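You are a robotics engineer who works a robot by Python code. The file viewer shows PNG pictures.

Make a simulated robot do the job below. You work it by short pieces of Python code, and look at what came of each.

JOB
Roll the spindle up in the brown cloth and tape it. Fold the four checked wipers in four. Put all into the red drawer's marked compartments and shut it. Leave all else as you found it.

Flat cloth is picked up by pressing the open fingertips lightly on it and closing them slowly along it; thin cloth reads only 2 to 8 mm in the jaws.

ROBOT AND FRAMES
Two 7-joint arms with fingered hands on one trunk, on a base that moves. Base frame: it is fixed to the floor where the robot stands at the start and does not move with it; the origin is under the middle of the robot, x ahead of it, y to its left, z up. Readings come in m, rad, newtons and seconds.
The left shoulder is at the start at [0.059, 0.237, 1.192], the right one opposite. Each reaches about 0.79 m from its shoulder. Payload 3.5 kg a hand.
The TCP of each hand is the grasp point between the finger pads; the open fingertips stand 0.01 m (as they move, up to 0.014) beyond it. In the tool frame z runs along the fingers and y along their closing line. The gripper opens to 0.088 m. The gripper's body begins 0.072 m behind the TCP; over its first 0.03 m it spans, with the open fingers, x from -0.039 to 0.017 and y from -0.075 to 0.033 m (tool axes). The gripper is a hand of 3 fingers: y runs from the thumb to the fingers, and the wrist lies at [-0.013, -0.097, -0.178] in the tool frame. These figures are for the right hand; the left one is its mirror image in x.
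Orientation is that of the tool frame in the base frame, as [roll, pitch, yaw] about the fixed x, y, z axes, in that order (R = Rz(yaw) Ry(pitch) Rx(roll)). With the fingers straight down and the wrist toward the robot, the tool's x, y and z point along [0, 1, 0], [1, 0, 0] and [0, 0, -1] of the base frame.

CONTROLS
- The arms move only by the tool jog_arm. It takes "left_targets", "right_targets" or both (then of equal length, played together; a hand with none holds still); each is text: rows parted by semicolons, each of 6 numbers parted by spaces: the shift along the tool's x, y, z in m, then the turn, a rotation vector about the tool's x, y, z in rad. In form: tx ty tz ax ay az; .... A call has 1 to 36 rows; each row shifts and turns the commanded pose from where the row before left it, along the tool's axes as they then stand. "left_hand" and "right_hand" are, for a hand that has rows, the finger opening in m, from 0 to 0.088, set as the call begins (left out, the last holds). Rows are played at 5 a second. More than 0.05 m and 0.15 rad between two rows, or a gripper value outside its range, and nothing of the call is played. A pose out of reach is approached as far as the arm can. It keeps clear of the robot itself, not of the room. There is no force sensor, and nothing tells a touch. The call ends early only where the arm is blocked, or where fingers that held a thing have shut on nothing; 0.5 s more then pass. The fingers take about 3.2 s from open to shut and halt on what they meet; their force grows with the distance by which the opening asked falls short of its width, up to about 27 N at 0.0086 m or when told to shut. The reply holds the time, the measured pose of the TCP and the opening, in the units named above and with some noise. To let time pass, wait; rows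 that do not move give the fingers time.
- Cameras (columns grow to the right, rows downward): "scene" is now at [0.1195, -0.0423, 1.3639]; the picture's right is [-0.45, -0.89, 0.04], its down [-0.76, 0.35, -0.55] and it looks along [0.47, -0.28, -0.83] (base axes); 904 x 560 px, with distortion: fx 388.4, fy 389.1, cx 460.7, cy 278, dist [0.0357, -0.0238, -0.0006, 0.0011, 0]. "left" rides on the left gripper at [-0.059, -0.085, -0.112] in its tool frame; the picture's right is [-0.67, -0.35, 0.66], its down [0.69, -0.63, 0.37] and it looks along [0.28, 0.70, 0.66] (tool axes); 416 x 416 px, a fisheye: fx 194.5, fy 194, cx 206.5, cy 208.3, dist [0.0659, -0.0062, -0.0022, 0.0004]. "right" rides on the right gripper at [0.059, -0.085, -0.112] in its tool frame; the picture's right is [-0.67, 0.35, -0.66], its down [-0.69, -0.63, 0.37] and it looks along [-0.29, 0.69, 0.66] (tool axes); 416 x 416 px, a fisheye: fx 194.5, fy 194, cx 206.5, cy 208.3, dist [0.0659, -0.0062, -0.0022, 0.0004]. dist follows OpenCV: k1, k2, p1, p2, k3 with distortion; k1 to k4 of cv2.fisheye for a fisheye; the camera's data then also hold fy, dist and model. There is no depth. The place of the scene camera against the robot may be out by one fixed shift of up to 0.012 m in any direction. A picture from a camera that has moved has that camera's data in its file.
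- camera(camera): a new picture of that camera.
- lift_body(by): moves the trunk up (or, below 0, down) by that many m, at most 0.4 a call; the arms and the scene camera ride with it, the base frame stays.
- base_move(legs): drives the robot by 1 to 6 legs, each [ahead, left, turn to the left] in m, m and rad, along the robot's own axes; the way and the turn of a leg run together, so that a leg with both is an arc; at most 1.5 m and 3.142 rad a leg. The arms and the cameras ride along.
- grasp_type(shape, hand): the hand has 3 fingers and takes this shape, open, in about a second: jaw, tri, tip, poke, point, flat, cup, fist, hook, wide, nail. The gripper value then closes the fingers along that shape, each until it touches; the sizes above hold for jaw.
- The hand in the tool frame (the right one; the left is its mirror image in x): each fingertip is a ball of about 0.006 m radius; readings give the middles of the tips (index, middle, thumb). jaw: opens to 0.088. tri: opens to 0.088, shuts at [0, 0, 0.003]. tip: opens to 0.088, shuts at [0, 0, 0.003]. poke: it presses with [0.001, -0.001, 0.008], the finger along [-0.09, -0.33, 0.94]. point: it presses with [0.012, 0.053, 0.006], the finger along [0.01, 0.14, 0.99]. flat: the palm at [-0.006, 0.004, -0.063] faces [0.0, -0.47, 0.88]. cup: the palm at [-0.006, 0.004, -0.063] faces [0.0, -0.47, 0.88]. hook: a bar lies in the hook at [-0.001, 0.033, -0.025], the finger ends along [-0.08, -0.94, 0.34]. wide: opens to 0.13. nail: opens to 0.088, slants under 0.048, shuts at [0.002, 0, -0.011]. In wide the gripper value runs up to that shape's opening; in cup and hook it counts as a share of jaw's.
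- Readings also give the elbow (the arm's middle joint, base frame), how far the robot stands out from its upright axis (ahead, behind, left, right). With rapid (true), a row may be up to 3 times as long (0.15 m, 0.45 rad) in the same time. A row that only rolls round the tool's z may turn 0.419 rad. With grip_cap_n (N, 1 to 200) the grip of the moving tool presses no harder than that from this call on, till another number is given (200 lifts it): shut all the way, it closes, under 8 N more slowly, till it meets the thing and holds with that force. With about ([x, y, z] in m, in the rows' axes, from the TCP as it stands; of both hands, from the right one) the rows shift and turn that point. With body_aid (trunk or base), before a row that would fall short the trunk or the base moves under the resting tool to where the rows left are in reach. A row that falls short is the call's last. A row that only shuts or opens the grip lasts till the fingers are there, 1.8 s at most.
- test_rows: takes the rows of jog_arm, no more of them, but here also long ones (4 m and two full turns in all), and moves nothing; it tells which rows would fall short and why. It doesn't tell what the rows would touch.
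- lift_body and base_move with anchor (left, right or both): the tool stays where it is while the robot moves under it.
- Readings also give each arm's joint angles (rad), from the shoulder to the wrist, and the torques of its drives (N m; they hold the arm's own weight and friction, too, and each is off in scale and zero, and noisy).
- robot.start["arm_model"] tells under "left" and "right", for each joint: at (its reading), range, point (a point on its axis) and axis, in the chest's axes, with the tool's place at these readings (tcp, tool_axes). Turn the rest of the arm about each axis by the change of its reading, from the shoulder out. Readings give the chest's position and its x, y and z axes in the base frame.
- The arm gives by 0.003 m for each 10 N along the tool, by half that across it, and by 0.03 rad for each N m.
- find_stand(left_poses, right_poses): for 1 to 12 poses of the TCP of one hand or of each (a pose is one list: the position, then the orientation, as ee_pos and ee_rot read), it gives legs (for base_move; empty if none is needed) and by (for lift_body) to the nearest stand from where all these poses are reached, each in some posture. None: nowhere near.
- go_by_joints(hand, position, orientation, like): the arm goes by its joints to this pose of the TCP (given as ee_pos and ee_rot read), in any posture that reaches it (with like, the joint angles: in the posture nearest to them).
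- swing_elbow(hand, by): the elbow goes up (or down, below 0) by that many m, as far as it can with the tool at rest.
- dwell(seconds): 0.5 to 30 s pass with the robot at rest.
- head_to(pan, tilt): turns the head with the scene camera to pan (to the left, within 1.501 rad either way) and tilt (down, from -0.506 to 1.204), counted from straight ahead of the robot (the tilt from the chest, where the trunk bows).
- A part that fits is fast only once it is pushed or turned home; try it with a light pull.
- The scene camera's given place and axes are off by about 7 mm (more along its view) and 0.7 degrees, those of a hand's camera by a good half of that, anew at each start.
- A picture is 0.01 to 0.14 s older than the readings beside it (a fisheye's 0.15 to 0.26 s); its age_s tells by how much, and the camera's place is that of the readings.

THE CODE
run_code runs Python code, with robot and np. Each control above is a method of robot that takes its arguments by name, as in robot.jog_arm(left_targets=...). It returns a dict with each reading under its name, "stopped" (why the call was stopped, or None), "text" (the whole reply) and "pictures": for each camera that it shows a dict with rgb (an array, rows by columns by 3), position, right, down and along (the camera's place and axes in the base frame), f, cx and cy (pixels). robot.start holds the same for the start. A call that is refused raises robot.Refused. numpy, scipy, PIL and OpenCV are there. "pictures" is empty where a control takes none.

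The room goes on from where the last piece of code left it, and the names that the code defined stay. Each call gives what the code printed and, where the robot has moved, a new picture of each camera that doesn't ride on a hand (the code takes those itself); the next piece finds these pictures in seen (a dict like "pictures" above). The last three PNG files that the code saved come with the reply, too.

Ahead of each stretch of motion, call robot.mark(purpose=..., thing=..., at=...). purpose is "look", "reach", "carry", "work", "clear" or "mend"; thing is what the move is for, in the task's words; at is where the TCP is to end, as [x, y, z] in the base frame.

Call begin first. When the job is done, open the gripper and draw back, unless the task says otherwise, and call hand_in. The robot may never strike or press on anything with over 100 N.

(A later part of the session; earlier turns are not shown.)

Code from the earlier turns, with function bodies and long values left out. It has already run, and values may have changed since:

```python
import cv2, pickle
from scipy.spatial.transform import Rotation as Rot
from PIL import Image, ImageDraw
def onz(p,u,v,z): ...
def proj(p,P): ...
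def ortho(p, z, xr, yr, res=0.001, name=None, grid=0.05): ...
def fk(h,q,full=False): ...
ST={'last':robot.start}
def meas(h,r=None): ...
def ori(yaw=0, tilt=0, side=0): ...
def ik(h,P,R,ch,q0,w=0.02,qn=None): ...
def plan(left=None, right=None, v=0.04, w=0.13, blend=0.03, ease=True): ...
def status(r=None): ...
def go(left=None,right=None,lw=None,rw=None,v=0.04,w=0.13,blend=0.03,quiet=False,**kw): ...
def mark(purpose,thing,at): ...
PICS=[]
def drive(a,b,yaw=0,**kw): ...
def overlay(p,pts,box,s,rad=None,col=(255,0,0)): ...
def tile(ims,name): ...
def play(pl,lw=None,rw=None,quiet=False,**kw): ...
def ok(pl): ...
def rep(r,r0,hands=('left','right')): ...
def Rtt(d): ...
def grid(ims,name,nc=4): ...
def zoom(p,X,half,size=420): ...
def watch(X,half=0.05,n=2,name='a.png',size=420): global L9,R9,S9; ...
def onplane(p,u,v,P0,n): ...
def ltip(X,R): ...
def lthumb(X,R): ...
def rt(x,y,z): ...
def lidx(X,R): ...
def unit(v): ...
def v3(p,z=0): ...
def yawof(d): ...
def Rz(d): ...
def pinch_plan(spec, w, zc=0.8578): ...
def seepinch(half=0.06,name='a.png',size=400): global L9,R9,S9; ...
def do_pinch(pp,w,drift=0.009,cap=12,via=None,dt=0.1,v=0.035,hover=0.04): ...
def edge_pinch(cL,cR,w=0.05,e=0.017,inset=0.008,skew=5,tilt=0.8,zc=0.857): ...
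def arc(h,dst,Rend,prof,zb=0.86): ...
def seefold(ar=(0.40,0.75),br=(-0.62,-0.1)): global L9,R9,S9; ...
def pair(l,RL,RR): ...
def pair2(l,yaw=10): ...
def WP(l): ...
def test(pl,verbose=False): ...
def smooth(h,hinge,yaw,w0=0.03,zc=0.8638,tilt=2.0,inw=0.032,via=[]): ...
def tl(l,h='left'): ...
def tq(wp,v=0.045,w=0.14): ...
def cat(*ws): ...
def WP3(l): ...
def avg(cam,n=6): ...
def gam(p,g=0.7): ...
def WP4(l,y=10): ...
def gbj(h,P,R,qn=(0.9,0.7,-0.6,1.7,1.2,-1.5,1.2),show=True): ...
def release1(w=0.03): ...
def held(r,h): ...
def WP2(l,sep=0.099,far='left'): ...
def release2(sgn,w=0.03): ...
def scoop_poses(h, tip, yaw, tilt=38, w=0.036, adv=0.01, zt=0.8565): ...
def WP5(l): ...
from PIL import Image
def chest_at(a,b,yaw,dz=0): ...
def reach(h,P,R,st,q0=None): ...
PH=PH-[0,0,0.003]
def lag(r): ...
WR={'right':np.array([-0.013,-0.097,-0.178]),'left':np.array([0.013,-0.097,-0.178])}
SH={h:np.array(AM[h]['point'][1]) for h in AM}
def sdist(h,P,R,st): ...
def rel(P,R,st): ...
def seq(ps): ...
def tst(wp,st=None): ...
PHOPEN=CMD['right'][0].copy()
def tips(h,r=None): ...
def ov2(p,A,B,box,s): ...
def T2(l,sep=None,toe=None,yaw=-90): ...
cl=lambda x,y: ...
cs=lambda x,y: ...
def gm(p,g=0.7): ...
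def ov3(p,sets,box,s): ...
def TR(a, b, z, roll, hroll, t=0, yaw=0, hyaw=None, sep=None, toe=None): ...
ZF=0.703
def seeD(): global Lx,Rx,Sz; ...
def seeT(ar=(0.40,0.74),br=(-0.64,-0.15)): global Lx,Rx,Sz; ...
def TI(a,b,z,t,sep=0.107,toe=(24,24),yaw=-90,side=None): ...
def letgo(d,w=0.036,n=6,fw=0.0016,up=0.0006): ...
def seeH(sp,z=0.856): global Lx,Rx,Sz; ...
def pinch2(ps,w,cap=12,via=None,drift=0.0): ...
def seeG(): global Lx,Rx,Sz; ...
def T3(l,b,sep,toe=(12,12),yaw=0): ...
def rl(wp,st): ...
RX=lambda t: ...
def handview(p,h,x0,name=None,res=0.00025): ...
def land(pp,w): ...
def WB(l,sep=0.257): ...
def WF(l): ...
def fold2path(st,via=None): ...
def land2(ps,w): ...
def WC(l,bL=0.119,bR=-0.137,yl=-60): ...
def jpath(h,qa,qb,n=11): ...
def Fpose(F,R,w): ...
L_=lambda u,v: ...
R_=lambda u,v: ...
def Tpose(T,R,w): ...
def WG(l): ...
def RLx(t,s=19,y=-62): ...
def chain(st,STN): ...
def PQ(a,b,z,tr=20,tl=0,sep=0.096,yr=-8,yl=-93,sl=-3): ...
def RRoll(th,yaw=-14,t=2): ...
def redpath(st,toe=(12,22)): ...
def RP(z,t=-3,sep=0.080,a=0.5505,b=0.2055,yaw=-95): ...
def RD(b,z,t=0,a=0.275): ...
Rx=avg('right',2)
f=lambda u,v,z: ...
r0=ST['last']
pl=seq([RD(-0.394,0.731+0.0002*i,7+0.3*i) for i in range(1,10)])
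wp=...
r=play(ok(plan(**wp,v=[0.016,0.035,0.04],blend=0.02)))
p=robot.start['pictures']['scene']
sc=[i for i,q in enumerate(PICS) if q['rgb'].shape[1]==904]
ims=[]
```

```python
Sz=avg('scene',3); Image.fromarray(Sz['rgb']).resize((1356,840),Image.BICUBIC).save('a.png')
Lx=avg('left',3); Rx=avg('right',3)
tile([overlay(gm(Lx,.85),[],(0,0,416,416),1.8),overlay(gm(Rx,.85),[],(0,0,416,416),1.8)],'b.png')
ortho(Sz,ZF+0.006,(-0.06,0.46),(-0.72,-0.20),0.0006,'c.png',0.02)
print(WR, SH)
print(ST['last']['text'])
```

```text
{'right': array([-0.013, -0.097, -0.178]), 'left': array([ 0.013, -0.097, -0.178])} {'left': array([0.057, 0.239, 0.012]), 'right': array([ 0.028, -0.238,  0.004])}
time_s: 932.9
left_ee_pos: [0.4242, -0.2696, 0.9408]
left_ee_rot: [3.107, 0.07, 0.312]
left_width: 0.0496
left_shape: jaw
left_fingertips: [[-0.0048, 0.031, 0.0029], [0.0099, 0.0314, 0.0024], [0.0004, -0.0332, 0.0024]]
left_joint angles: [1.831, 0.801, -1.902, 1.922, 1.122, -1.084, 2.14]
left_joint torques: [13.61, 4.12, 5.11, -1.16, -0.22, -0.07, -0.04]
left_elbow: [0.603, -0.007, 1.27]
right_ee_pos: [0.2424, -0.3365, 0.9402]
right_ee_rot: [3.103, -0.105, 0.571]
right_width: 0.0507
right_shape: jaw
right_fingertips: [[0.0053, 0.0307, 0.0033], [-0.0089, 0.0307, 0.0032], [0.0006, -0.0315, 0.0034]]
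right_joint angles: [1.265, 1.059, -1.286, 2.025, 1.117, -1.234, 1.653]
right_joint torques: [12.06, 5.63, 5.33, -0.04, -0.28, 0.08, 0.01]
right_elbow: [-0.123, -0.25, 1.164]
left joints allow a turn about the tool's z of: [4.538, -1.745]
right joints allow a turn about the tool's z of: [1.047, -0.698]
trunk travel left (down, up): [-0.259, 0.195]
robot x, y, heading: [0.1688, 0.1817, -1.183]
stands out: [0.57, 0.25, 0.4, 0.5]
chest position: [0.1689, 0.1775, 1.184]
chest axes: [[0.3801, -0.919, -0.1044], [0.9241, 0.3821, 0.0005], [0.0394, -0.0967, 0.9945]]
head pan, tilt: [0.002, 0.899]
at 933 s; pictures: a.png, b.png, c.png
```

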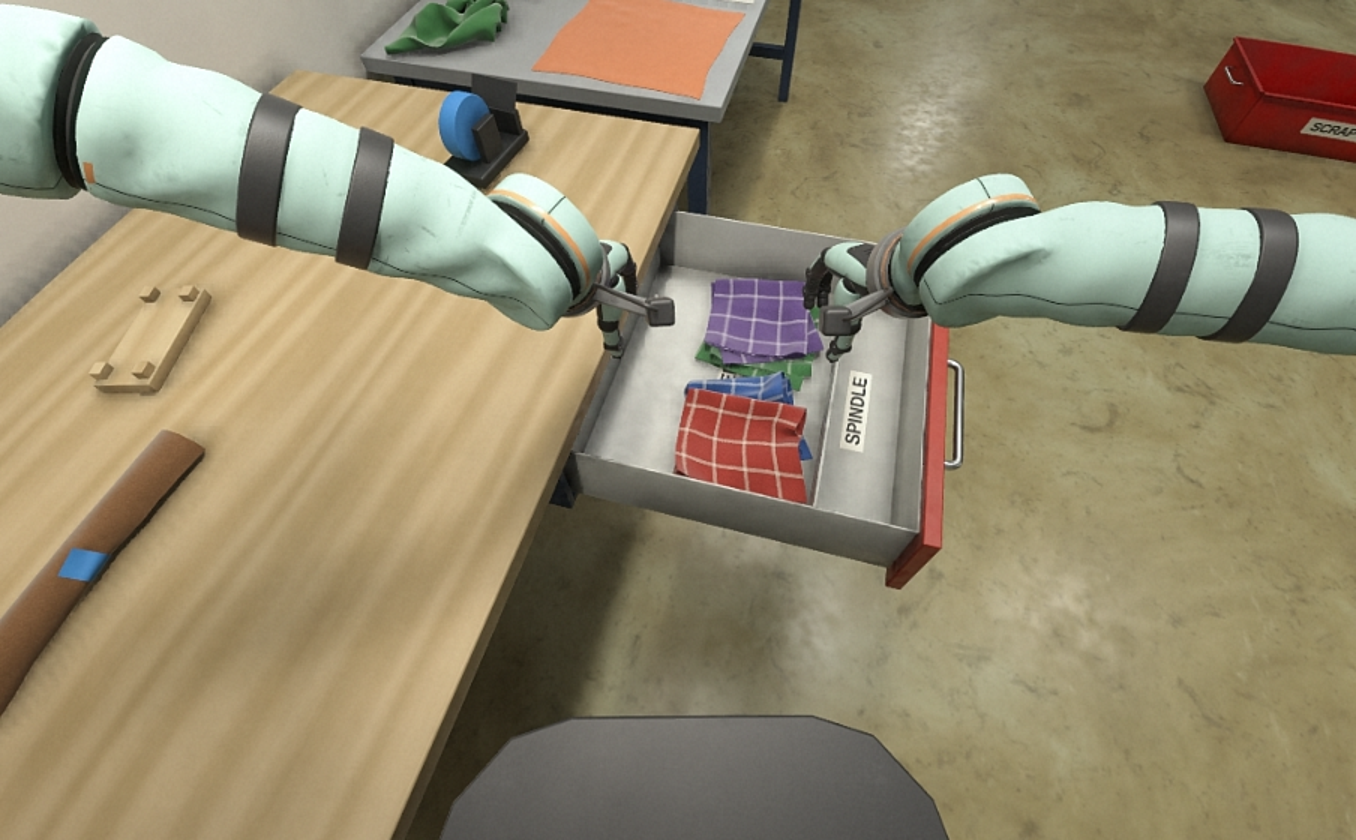

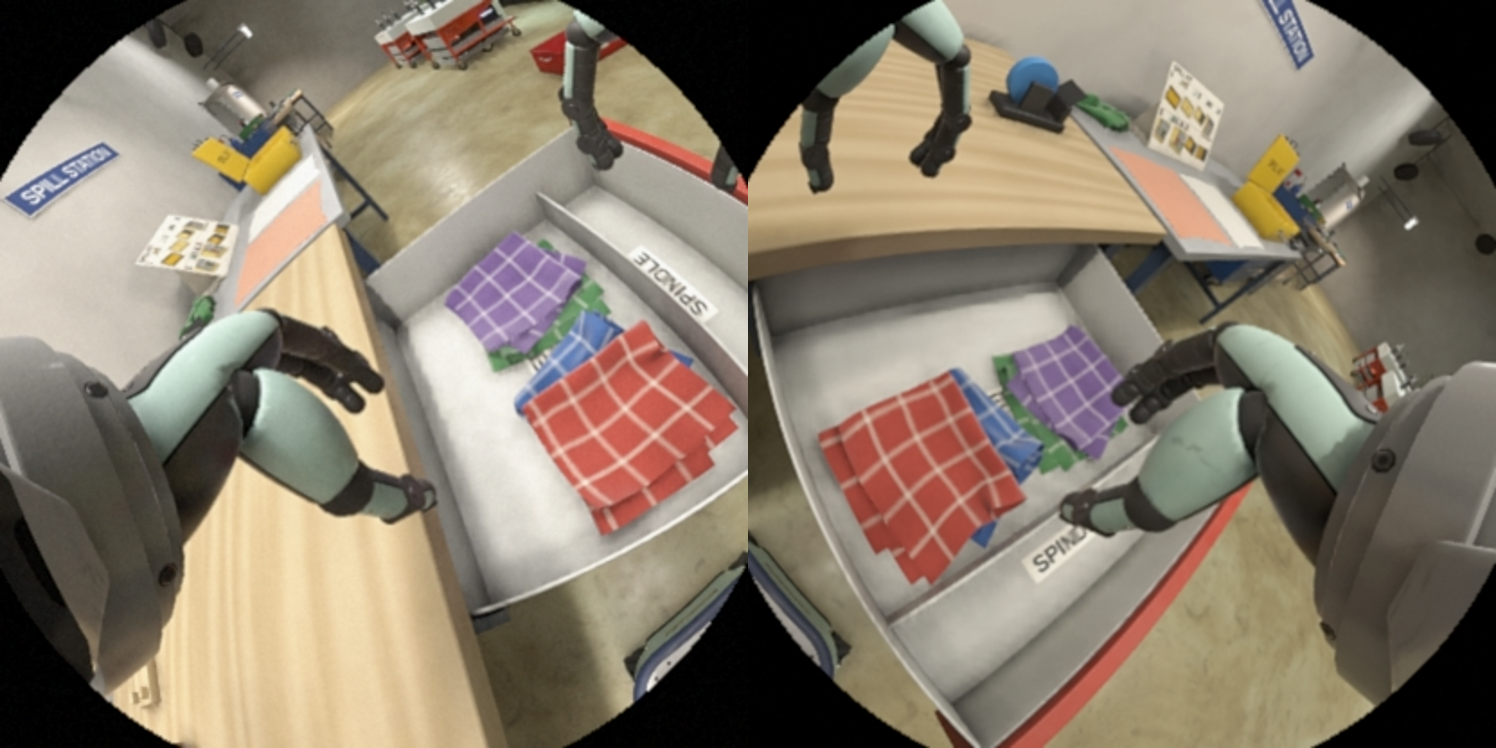

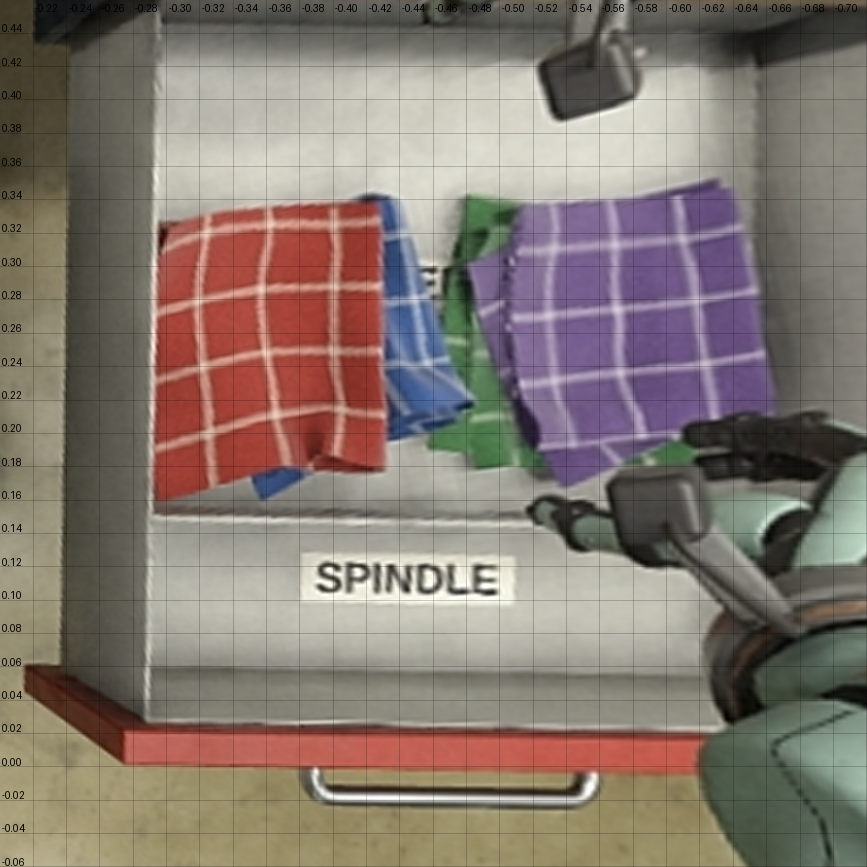

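```python
def PAIR(a,b,z,t,sep=0.12,side=12,yaw=0):
    Rz=Rot.from_euler('z',yaw,degrees=True).as_matrix(); c=np.array([a,b,z]); e=Rz@np.array([0,sep/2,0])
    return {'left':(c+e,ori(yaw,t,-side)),'right':(c-e,ori(yaw,t,side))}
p=PAIR(0.785,-0.01,0.868,12)
for h in p: print(h,p[h][0]+p[h][1]@WR[h], 'cam',p[h][0]+p[h][1]@np.array([-0.059 if h=='left' else 0.059,-0.085,-0.112]))
for h in ('left','right'):
    print(h,[ (j['range']) for j in robot.start['arm_model'][h]['joints']] if 'joints' in robot.start['arm_model'][h] else robot.start['arm_model'][h])
```

```text
left [0.654 0.1   1.015] cam [0.677 0.016 0.969]
right [ 0.654 -0.12   1.015] cam [ 0.677 -0.036  0.969]
left {'at': [1.16815, 0.24522, -1.58546, 2.16334, 2.54678, 2.53544, -2.10836], 'range': [[-1.15192, 2.96706], [-0.40143, 2.56563], [-2.56563, 2.56563], [0.03491, 2.51327], [-2.86234, 2.86234], [-2.86234, 2.86234], [-3.00197, 3.00197]], 'point': [[0.0382, 0.175, 0.0008], [0.0565, 0.2388, 0.0123], [0.1396, 0.2444, -0.0228], [0.3317, 0.23, -0.113], [0.3017, 0.1403, -0.1288], [0.1929, -0.0208, -0.1327], [0.2303, -0.0208, -0.1731]], 'axis': [[0.0003, -0.9558, -0.294], [0.3905, -0.2705, 0.88], [-0.9192, -0.0626, 0.3887], [-0.3897, 0.2846, -0.8759], [0.5597, 0.8285, 0.0202], [0.2046, 0.4443, 0.8722], [-0.6801, -0.0003, 0.7331]], 'slides': [False, False, False, False, False, False, False], 'tcp': [0.3074, -0.0334, -0.2997], 'tool_axes': [[-0.0012, 1.0, -0.0007], [0.9948, 0.0013, 0.1019], [0.1019, -0.0006, -0.9948]]}
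right {'at': [-0.55152, 1.37043, 0.01972, 2.38342, 0.73513, -0.92764, 1.20602], 'range': [[-1.15192, 2.96706], [-0.40143, 2.56563], [-2.56563, 2.56563], [0.03491, 2.51327], [-2.86234, 2.86234], [-2.86234, 2.86234], [-3.00197, 3.00197]], 'point': [[0.0382, -0.1711, 0.0013], [0.0277, -0.2376, 0.0043], [0.005, -0.3242, -0.0075], [-0.0231, -0.531, -0.0488], [0.0608, -0.4998, -0.0831], [0.2114, -0.3859, -0.1293], [0.2488, -0.3859, -0.1696]], 'axis': [[-0.0006, -0.9549, 0.2971], [-0.8524, 0.1558, 0.4991], [-0.2513, -0.9592, -0.1298], [0.4416, -0.2329, 0.8664], [0.7747, 0.5862, -0.2372], [0.934, -0.3071, 0.1828], [0.679, -0.0006, -0.7341]], 'slides': [False, False, False, False, False, False, False], 'tcp': [0.3257, -0.3734, -0.2965], 'tool_axes': [[-0.0015, 1.0, -0.0022], [0.9949, 0.0017, 0.1004], [0.1004, -0.002, -0.9949]]}
at 933 s; pictures: none, as the robot has not moved
```

```python
def prof(p,h,x=0.0,yr=(-0.11,0.09),zr=(-0.14,0.03),res=0.0003,PR=None):
    P,R=meas(h,p['state']) if PR is None else PR
    ys=np.arange(yr[0],yr[1],res); zs=np.arange(zr[0],zr[1],res)
    Z,Y=np.meshgrid(zs,ys,indexing='ij')
    pts=P+np.stack([np.full(Y.size,x),Y.ravel(),Z.ravel()],1)@R.T
    uv=proj(p,pts).reshape(Y.shape+(2,)).astype(np.float32)
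    I=Image.fromarray(cv2.remap(p['rgb'],uv[...,0],uv[...,1],cv2.INTER_CUBIC)); d=ImageDraw.Draw(I,'RGBA')
    for y in np.arange(np.ceil(yr[0]/.01)*.01,yr[1],.01):
        c=(y-yr[0])/res; d.line([(c,0),(c,I.height)],fill=(255,0,0,70)); d.text((c+1,1),'%d'%round(y*1000),fill=(255,0,0,255))
    for z in np.arange(np.ceil(zr[0]/.01)*.01,zr[1],.01):
        c=(z-zr[0])/res; d.line([(0,c),(I.width,c)],fill=(255,0,0,70)); d.text((1,c),'%d'%round(z*1000),fill=(255,0,0,255))
    return I
print(Rx.keys())
for p in (Lx,Rx): p.setdefault('state',ST['last'])
tile([prof(gm(Rx,.8),'right',0.004),prof(gm(Rx,.8),'left',-0.002)],'a.png')
tile([prof(gm(Lx,.8),'left',-0.004),prof(gm(Lx,.8),'right',0.002)],'b.png')
print(len(PICS))
```

```text
dict_keys(['position', 'right', 'down', 'along', 'f', 'cx', 'cy', 'fy', 'dist', 'model', 'age_s', 'rgb', 'cam', 'state', 'raw'])
1042
at 933 s; pictures: a.png, b.png
```

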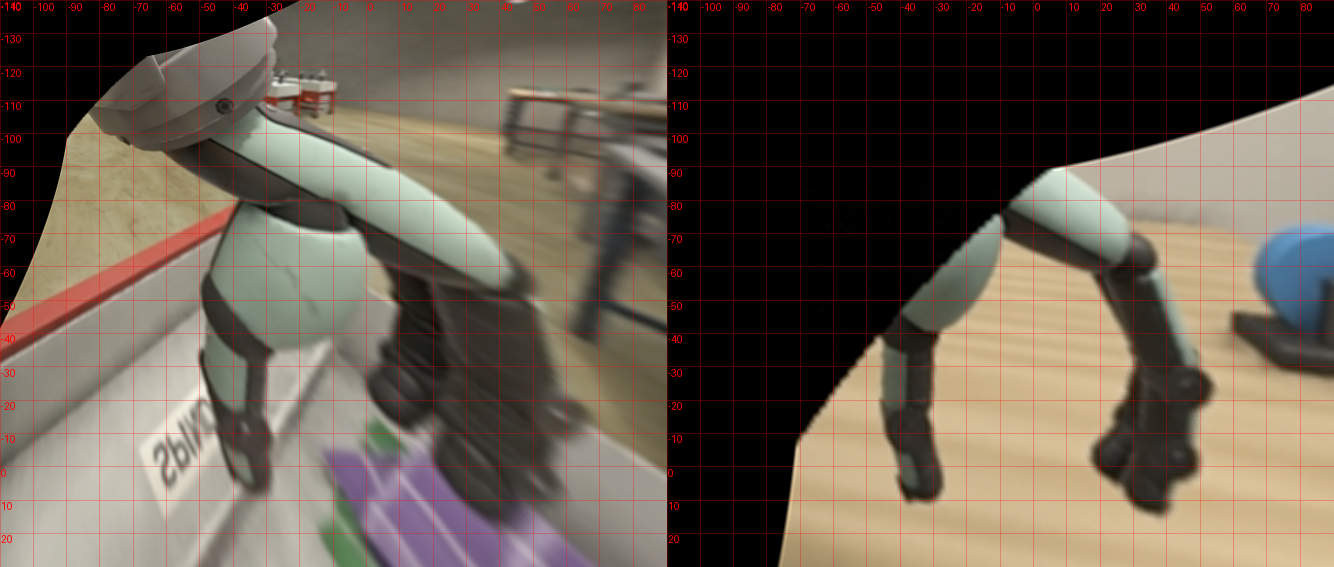

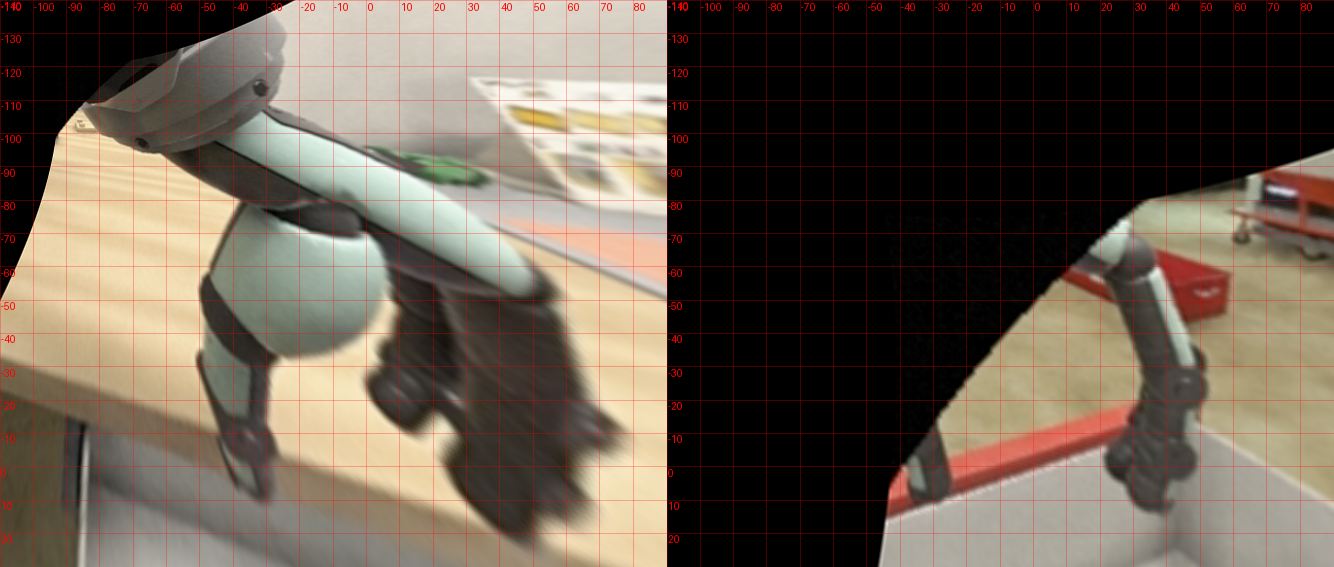

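```python
def colclear(st):
    # distance of base centre to open drawer box
    a,b=st[:2]; da=max(0.035-a,0,a-0.45); db=max(b+0.228,0)
    return np.hypot(da,db)-0.207
BC=-0.43
RHc=ori(-0.9,35)
for st in [(-0.03,0.01,-45),(-0.05,0.0,-55),(0.0,0.01,-60),(-0.1,-0.03,-45),(-0.15,-0.08,-35),(-0.2,-0.15,-30),(-0.27,-0.45,0),(-0.35,-0.45,0)]:
    pp=PAIR(0.092,BC,0.72,-18); up=PAIR(0.092,BC,0.90,-18)
    out=[]
    for h in ('left','right'):
        q0=np.array(ST['last'][h+'_joint angles'])
        q,e1,e2=ik(h,*pp[h],chest_at(*st),q0); _,_,pts,_=fk(h,q,True); c,Rc=chest_at(*st)
        out.append('%s d %.2f/%.2f e %.3f %.3f q %s elb %s'%(h[0],sdist(h,*pp[h],st),sdist(h,*up[h],st),e1,e2,q.round(1),(c+Rc@pts[3]).round(2)))
    print(st,'clear %.3f'%colclear(st),'close d %.2f %.2f'%(sdist('right',PHOPEN,RHc,st),sdist('right',PH,RHc,st)));print('   ','\n    '.join(out))
```

```text
(-0.03, 0.01, -45) clear 0.040 close d 0.46 0.60
    l d 0.55/0.48 e 0.000 0.001 q [ 1.1 -0.3 -1.5  0.9  1.1 -1.7  3. ] elb [ 0.22 -0.1   1.01]
    r d 0.50/0.43 e 0.000 0.000 q [ 0.7  1.  -1.1  1.4  1.7 -1.   0. ] elb [-0.19 -0.46  1.04]
(-0.05, 0.0, -55) clear 0.036 close d 0.47 0.64
    l d 0.51/0.44 e 0.000 0.001 q [ 0.8 -0.1 -1.1  1.3  0.8 -2.   3. ] elb [ 0.22 -0.09  0.95]
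    r d 0.54/0.48 e 0.000 0.000 q [ 0.9  0.7 -1.1  1.2  1.7 -1.1 -0. ] elb [-0.19 -0.44  1.02]
(0.0, 0.01, -60) clear 0.034 close d 0.49 0.63
    l d 0.52/0.45 e 0.000 0.001 q [ 0.7 -0.2 -1.   1.2  0.7 -2.   3. ] elb [ 0.22 -0.09  0.94]
    r d 0.54/0.48 e 0.000 0.000 q [ 0.9  0.7 -1.   1.2  1.7 -1.2 -0.1] elb [-0.18 -0.41  1.02]
(-0.1, -0.03, -45) clear 0.033 close d 0.44 0.63
    l d 0.50/0.43 e 0.000 0.001 q [ 1.   0.  -1.4  1.3  1.  -1.8  3. ] elb [ 0.22 -0.1   0.98]
    r d 0.51/0.45 e 0.000 0.000 q [ 0.8  0.8 -1.2  1.4  1.6 -1.   0.2] elb [-0.2  -0.5   1.04]
(-0.15, -0.08, -35) clear 0.030 close d 0.41 0.61
    l d 0.49/0.41 e 0.000 0.000 q [ 1.2  0.1 -1.7  1.4  1.2 -1.6  3. ] elb [ 0.21 -0.11  1.03]
    r d 0.48/0.41 e 0.000 0.000 q [ 0.9  0.9 -1.3  1.5  1.5 -0.8  0.5] elb [-0.19 -0.58  1.06]
(-0.2, -0.15, -30) clear 0.041 close d 0.39 0.62
    l d 0.45/0.37 e 0.000 0.000 q [ 1.3  0.2 -1.8  1.6  1.1 -1.4  3. ] elb [ 0.2  -0.12  1.06]
    r d 0.47/0.39 e 0.000 0.000 q [ 1.   0.9 -1.5  1.6  1.3 -0.8  0.9] elb [-0.17 -0.64  1.06]
(-0.27, -0.45, 0) clear 0.098 close d 0.44 0.61
    l d 0.40/0.30 e 0.000 0.000 q [ 1.3  0.7 -2.   1.9  0.8 -1.   2.4] elb [ 0.06 -0.1   1.1 ]
    r d 0.42/0.34 e 0.000 0.000 q [ 0.9  0.6 -1.4  1.8  0.9 -1.3  2.1] elb [ 0.   -0.81  1.01]
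(-0.35, -0.45, 0) clear 0.178 close d 0.45 0.67
    l d 0.45/0.37 e 0.000 0.000 q [ 1.4  0.6 -2.   1.6  1.  -0.8  2.1] elb [-0.01 -0.13  1.12]
    r d 0.48/0.41 e 0.000 0.000 q [ 1.   0.6 -1.4  1.5  1.  -1.1  1.8] elb [-0.05 -0.78  1.03]
at 933 s; pictures: none, as the robot has not moved
```

```python
BC=-0.42
def path_ik(h,poses,st,q0):
    ch=chest_at(*st); out=[]; q=np.array(q0)
    for P,R in poses:
        q,e1,e2=ik(h,P,R,ch,q); _,_,pts,_=fk(h,q,True); out.append((q,e1,e2,ch[0]+ch[1]@pts[3]))
    return out
for st in [(-0.23,-0.2,-10),(-0.23,-0.2,0),(-0.23,-0.15,-10),(-0.25,-0.25,0),(-0.25,-0.25,10),(-0.22,-0.18,5),(-0.27,-0.3,0)]:
    pp=PAIR(0.092,BC,0.72,-18)
    print(st,'clear %.3f'%colclear(st),'close d %.2f %.2f'%(sdist('right',PHOPEN,RHc,st),sdist('right',PH,RHc,st)), 'wrist r %.3f'%np.linalg.norm((PHOPEN+RHc@WR['right'])[:2]-st[:2]))
    for h in ('left','right'):
        q0=np.array(ST['last'][h+'_joint angles'])
        q,e1,e2,el=path_ik(h,[pp[h]],st,q0)[0]
        print('    %s d %.2f e %.3f %.3f q %s elb %s'%(h[0],sdist(h,*pp[h],st),e1,e2,q.round(1),el.round(2)))
    for q,e1,e2,el in path_ik('right',[(PHOPEN,RHc),((PHOPEN+PH)/2,RHc),(PH,RHc)],st,q)[::2]:
        print('      close e %.3f %.3f q %s elb %s'%(e1,e2,q.round(1),el.round(2)))
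```

```text
(-0.23, -0.2, -10) clear 0.059 close d 0.37 0.57 wrist r 0.264
    l d 0.47 e 0.000 0.000 q [ 1.4  0.1 -1.9  1.5  1.1 -1.2  2.7] elb [ 0.13 -0.09  1.08]
    r d 0.41 e 0.000 0.000 q [ 0.8  1.1 -1.5  1.9  0.9 -0.8  1.5] elb [-0.1  -0.7   1.08]
      close e 0.000 0.000 q [ 0.3  1.  -1.6  2.  -0.8 -1.6  2.6] elb [-0.21 -0.68  1.  ]
      close e 0.000 0.000 q [ 1.   0.5 -1.6  0.9 -0.6 -0.7  2.6] elb [ 0.01 -0.55  1.01]
(-0.23, -0.2, 0) clear 0.059 close d 0.37 0.54 wrist r 0.264
    l d 0.50 e 0.000 0.000 q [ 1.4 -0.1 -1.9  1.3  1.1 -1.1  2.5] elb [ 0.09 -0.07  1.07]
    r d 0.38 e 0.000 0.000 q [ 0.6  1.3 -1.4  2.   0.7 -0.7  1.7] elb [-0.07 -0.71  1.1 ]
      close e 0.000 0.000 q [ 0.1  1.  -1.5  2.  -0.8 -1.7  2.7] elb [-0.18 -0.68  1.  ]
      close e 0.000 0.000 q [ 0.8  0.7 -1.4  1.1 -0.5 -0.9  2.5] elb [ 0.03 -0.59  1.01]
(-0.23, -0.15, -10) clear 0.069 close d 0.38 0.58 wrist r 0.313
    l d 0.51 e 0.000 0.000 q [ 1.4 -0.1 -1.9  1.3  1.2 -1.2  2.6] elb [ 0.11 -0.08  1.07]
    r d 0.42 e 0.000 0.000 q [ 0.8  1.2 -1.5  1.8  1.  -0.6  1.3] elb [-0.11 -0.67  1.1 ]
      close e 0.000 0.000 q [ 0.3  1.1 -1.6  2.  -0.8 -1.5  2.7] elb [-0.22 -0.65  1.03]
      close e 0.000 0.000 q [ 1.   0.5 -1.6  0.8 -0.7 -0.7  2.7] elb [ 0.   -0.52  1.02]
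(-0.25, -0.25, 0) clear 0.078 close d 0.37 0.56 wrist r 0.220
    l d 0.47 e 0.000 0.000 q [ 1.4  0.1 -1.9  1.5  1.1 -1.1  2.5] elb [ 0.08 -0.08  1.08]
    r d 0.39 e 0.000 0.000 q [ 0.7  1.2 -1.4  2.   0.8 -0.9  1.7] elb [-0.06 -0.74  1.08]
      close e 0.000 0.000 q [ 0.2  0.9 -1.6  2.  -0.7 -1.8  2.6] elb [-0.18 -0.7   0.97]
      close e 0.000 0.000 q [ 0.9  0.6 -1.5  1.  -0.4 -0.9  2.5] elb [ 0.03 -0.59  1.01]
(-0.25, -0.25, 10) clear 0.078 close d 0.37 0.53 wrist r 0.220
    l d 0.50 e 0.000 0.000 q [ 1.4 -0.1 -1.9  1.3  1.1 -1.   2.3] elb [ 0.04 -0.07  1.07]
    r d 0.36 e 0.000 0.000 q [ 0.5  1.3 -1.4  2.1  0.6 -0.8  1.9] elb [-0.02 -0.73  1.1 ]
      close e 0.000 0.000 q [-0.   0.9 -1.4  2.  -0.7 -1.9  2.7] elb [-0.16 -0.7   0.97]
      close e 0.000 0.000 q [ 0.7  0.8 -1.3  1.3 -0.4 -1.   2.5] elb [ 0.05 -0.62  1.01]
(-0.22, -0.18, 5) clear 0.052 close d 0.37 0.52 wrist r 0.282
    l d 0.52 e 0.000 0.000 q [ 1.4 -0.2 -1.9  1.2  1.2 -1.1  2.4] elb [ 0.06 -0.07  1.07]
    r d 0.37 e 0.000 0.000 q [ 0.5  1.4 -1.4  2.   0.5 -0.6  1.8] elb [-0.05 -0.69  1.13]
      close e 0.000 0.000 q [-0.1  1.1 -1.4  2.  -0.8 -1.7  2.7] elb [-0.17 -0.67  1.02]
      close e 0.000 0.000 q [ 0.7  0.9 -1.4  1.3 -0.5 -0.9  2.5] elb [ 0.04 -0.59  1.02]
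(-0.27, -0.3, 0) clear 0.098 close d 0.38 0.58 wrist r 0.181
    l d 0.46 e 0.000 0.000 q [ 1.4  0.3 -1.9  1.6  1.  -1.1  2.4] elb [ 0.07 -0.08  1.08]
    r d 0.40 e 0.000 0.000 q [ 0.8  1.  -1.4  1.9  0.8 -1.   1.8] elb [-0.05 -0.76  1.06]
      close e 0.000 0.000 q [ 0.3  0.7 -1.6  2.  -0.5 -1.9  2.5] elb [-0.17 -0.72  0.94]
      close e 0.000 0.000 q [ 1.   0.4 -1.5  0.9 -0.3 -0.9  2.5] elb [ 0.02 -0.59  1.  ]
at 933 s; pictures: none, as the robot has not moved
```

```python
S1=(0.17,0.12,-10); S2=(-0.23,-0.2,-10)
pk=PAIR(0.785,-0.01,0.868,8)
print([round(sdist(h,*pk[h],S1),3) for h in pk])
wp=cat(rl(seq([PAIR(0.77,-0.01,0.925,8),pk,PAIR(0.785,-0.01,0.92,8),PAIR(0.492,-0.10,0.93,-18)]),S1),rl(seq([PAIR(0.092,BC,0.72,-18),PAIR(0.092,BC,0.90,-18)]),S2))
print(tq(wp))
```

```text
[np.float64(0.493), np.float64(0.529)]
(20, 'OK')
at 933 s; pictures: scene
```

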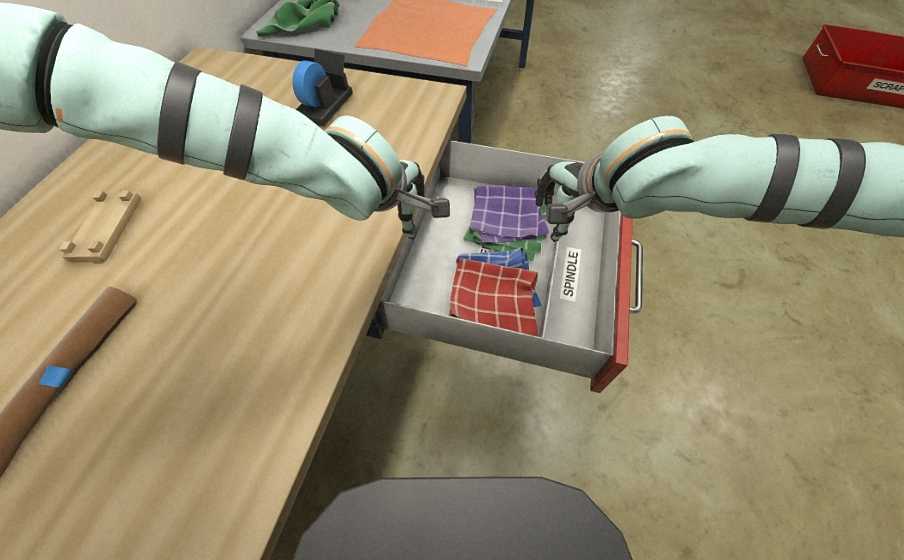

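```python
mark('reach','spindle rolled in the brown cloth',(0.785,-0.07,0.868))
drive(*S1)
Sz=avg('scene',3); Lx=avg('left',3); Rx=avg('right',3)
tile([overlay(gm(Lx,.85),[],(0,0,416,416),1.9),overlay(gm(Rx,.85),[],(0,0,416,416),1.9)],'b.png')
ortho(Sz,0.869,(0.68,0.90),(-0.20,0.20),0.0003,'c.png',0.02);
```

```text
left [0.688 0.099 0.941] dP [0. 0. 0.] dR 0.000 w 0.0496 elb [0.559 0.389 1.271] q [1.833, 0.805, -1.902, 1.925, 1.124, -1.086, 2.138]
right [ 0.649 -0.092  0.941] dP [0. 0. 0.] dR 0.000 w 0.0507 elb [ 0.381 -0.357  1.164] q [1.267, 1.061, -1.286, 2.025, 1.119, -1.234, 1.653]
base [0.169 0.122] -9.3 chest [0.174 0.119 1.184] t 936.0 stopped None
at 936 s; pictures: scene, b.png, c.png
```

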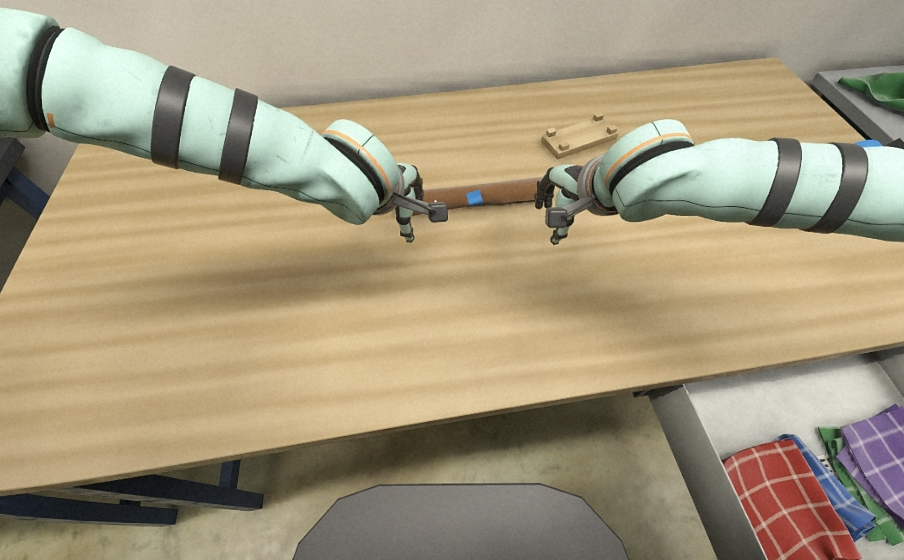

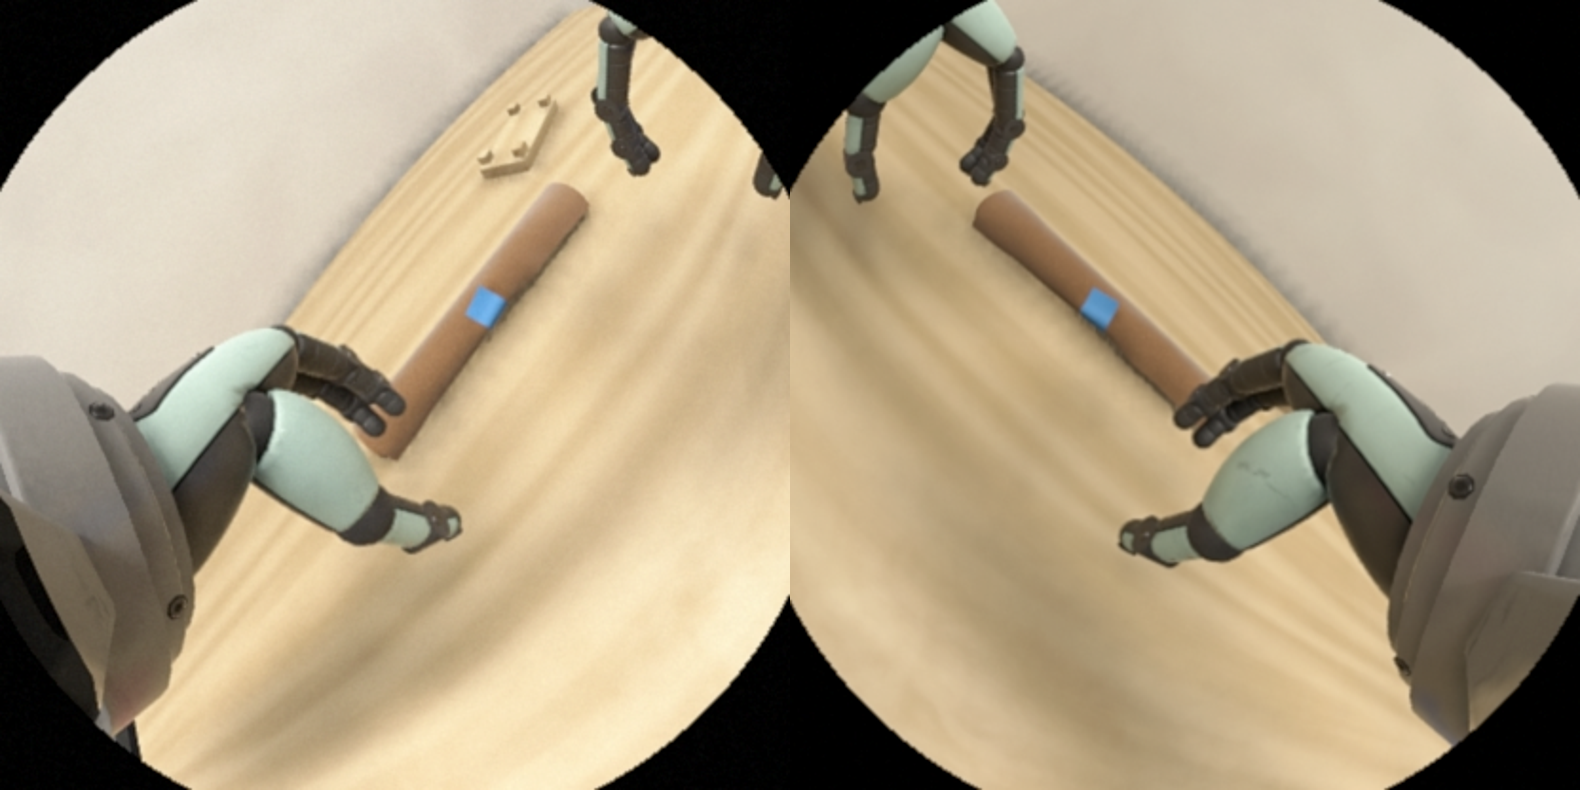

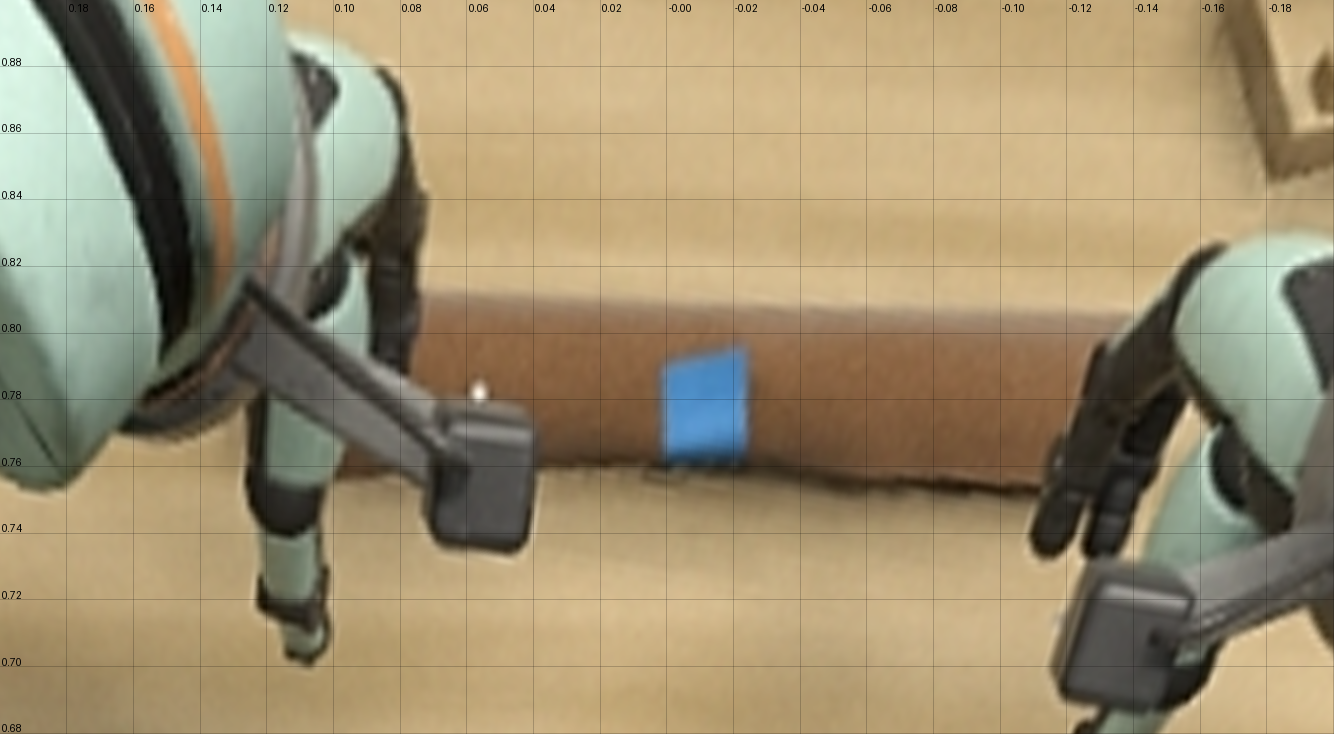

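```python
ortho(gm(Lx,.9),0.869,(0.72,0.86),(-0.18,0.16),0.0003,'t1.png',0.02); ortho(gm(Rx,.9),0.869,(0.72,0.86),(-0.18,0.16),0.0003,'t2.png',0.02)
A=Image.open('t1.png');B=Image.open('t2.png'); I=Image.new('RGB',(A.width,A.height*2)); I.paste(A,(0,0)); I.paste(B,(0,A.height)); I.save('a.png')
import os; os.remove('t1.png'); os.remove('t2.png')
print(Lx['position'],Rx['position'],Sz['position'])
```

```text
[0.585 0.073 1.059] [ 0.557 -0.043  1.061] [0.307 0.092 1.362]
at 936 s; pictures: a.png
```

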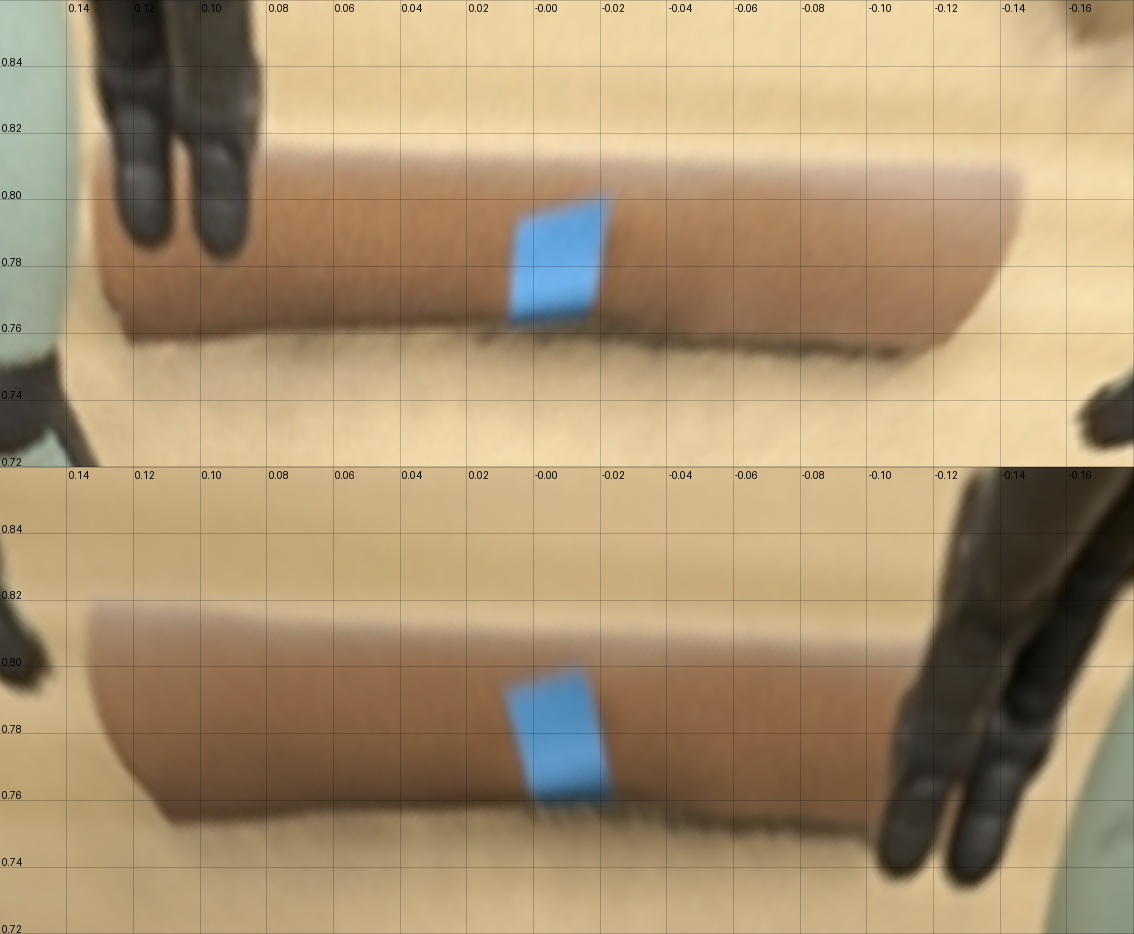

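```python
YR=-1.9
pk=PAIR(0.786,-0.007,0.866,5,yaw=YR)
wp=seq([PAIR(0.783,-0.007,0.925,5,yaw=YR),pk])
print(tq(wp))
go(**wp,lw=0.06,rw=0.06,v=[0.04,0.022],blend=0.02,grip_cap_n=200)
Sz=avg('scene',2); Lx=avg('left',3); Rx=avg('right',3)
tile([overlay(gm(Lx,.85),[],(0,0,416,416),1.9),overlay(gm(Rx,.85),[],(0,0,416,416),1.9)],'b.png')
```

```text
(6, 'OK')
left [0.788 0.052 0.866] dP [-0.3 -1.2  0.4] dR 0.002 w 0.0594 elb [0.571 0.329 1.181] q [1.599, 0.527, -1.84, 1.335, 1.002, -0.906, 2.149]
right [ 0.784 -0.068  0.867] dP [-0.2 -0.6  0.5] dR 0.005 w 0.0616 elb [ 0.437 -0.271  1.101] q [1.222, 0.661, -1.262, 1.293, 1.018, -0.843, 1.312]
base [0.169 0.122] -9.3 chest [0.174 0.118 1.184] t 938.0 stopped None
at 938 s; pictures: scene, b.png
```

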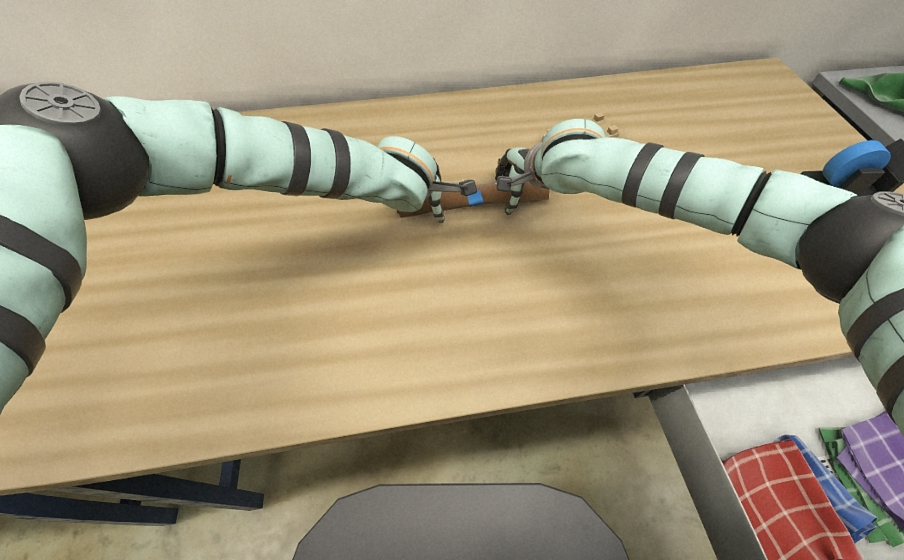

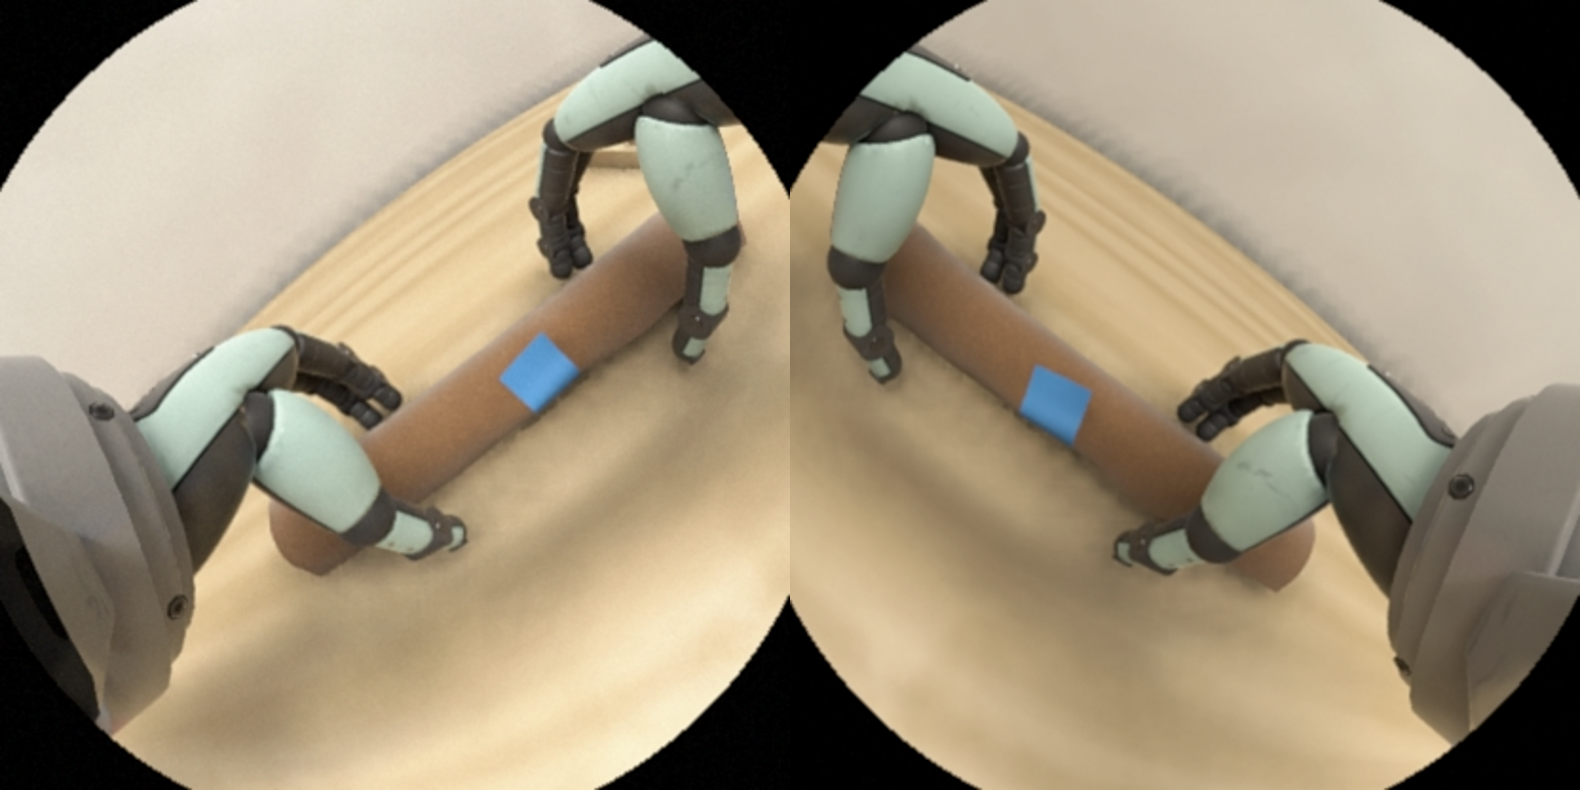

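```python
def two(ps,z,ar,br,res=0.0003,name='a.png',g=0.01):
    ims=[]
    for p in ps:
        ortho(p,z,ar,br,res,'t1.png',g); ims.append(Image.open('t1.png').copy())
    os.remove('t1.png')
    I=Image.new('RGB',(ims[0].width,ims[0].height*len(ims)))
    for i,m in enumerate(ims): I.paste(m,(0,i*m.height))
    I.save(name)
two([gm(Lx,.85),gm(Rx,.85)],0.868,(0.73,0.84),(-0.16,0.15),0.00025)
print(Lx['position'],Rx['position']); print(tips('left'),tips('right'))
```

```text
[0.687 0.022 0.985] [ 0.688 -0.028  0.987]
[array([0.824, 0.044, 0.867]), array([0.824, 0.06 , 0.865]), array([0.751, 0.053, 0.861])] [array([ 0.821, -0.063,  0.869]), array([ 0.821, -0.078,  0.864]), array([ 0.747, -0.065,  0.861])]
at 938 s; pictures: a.png
```

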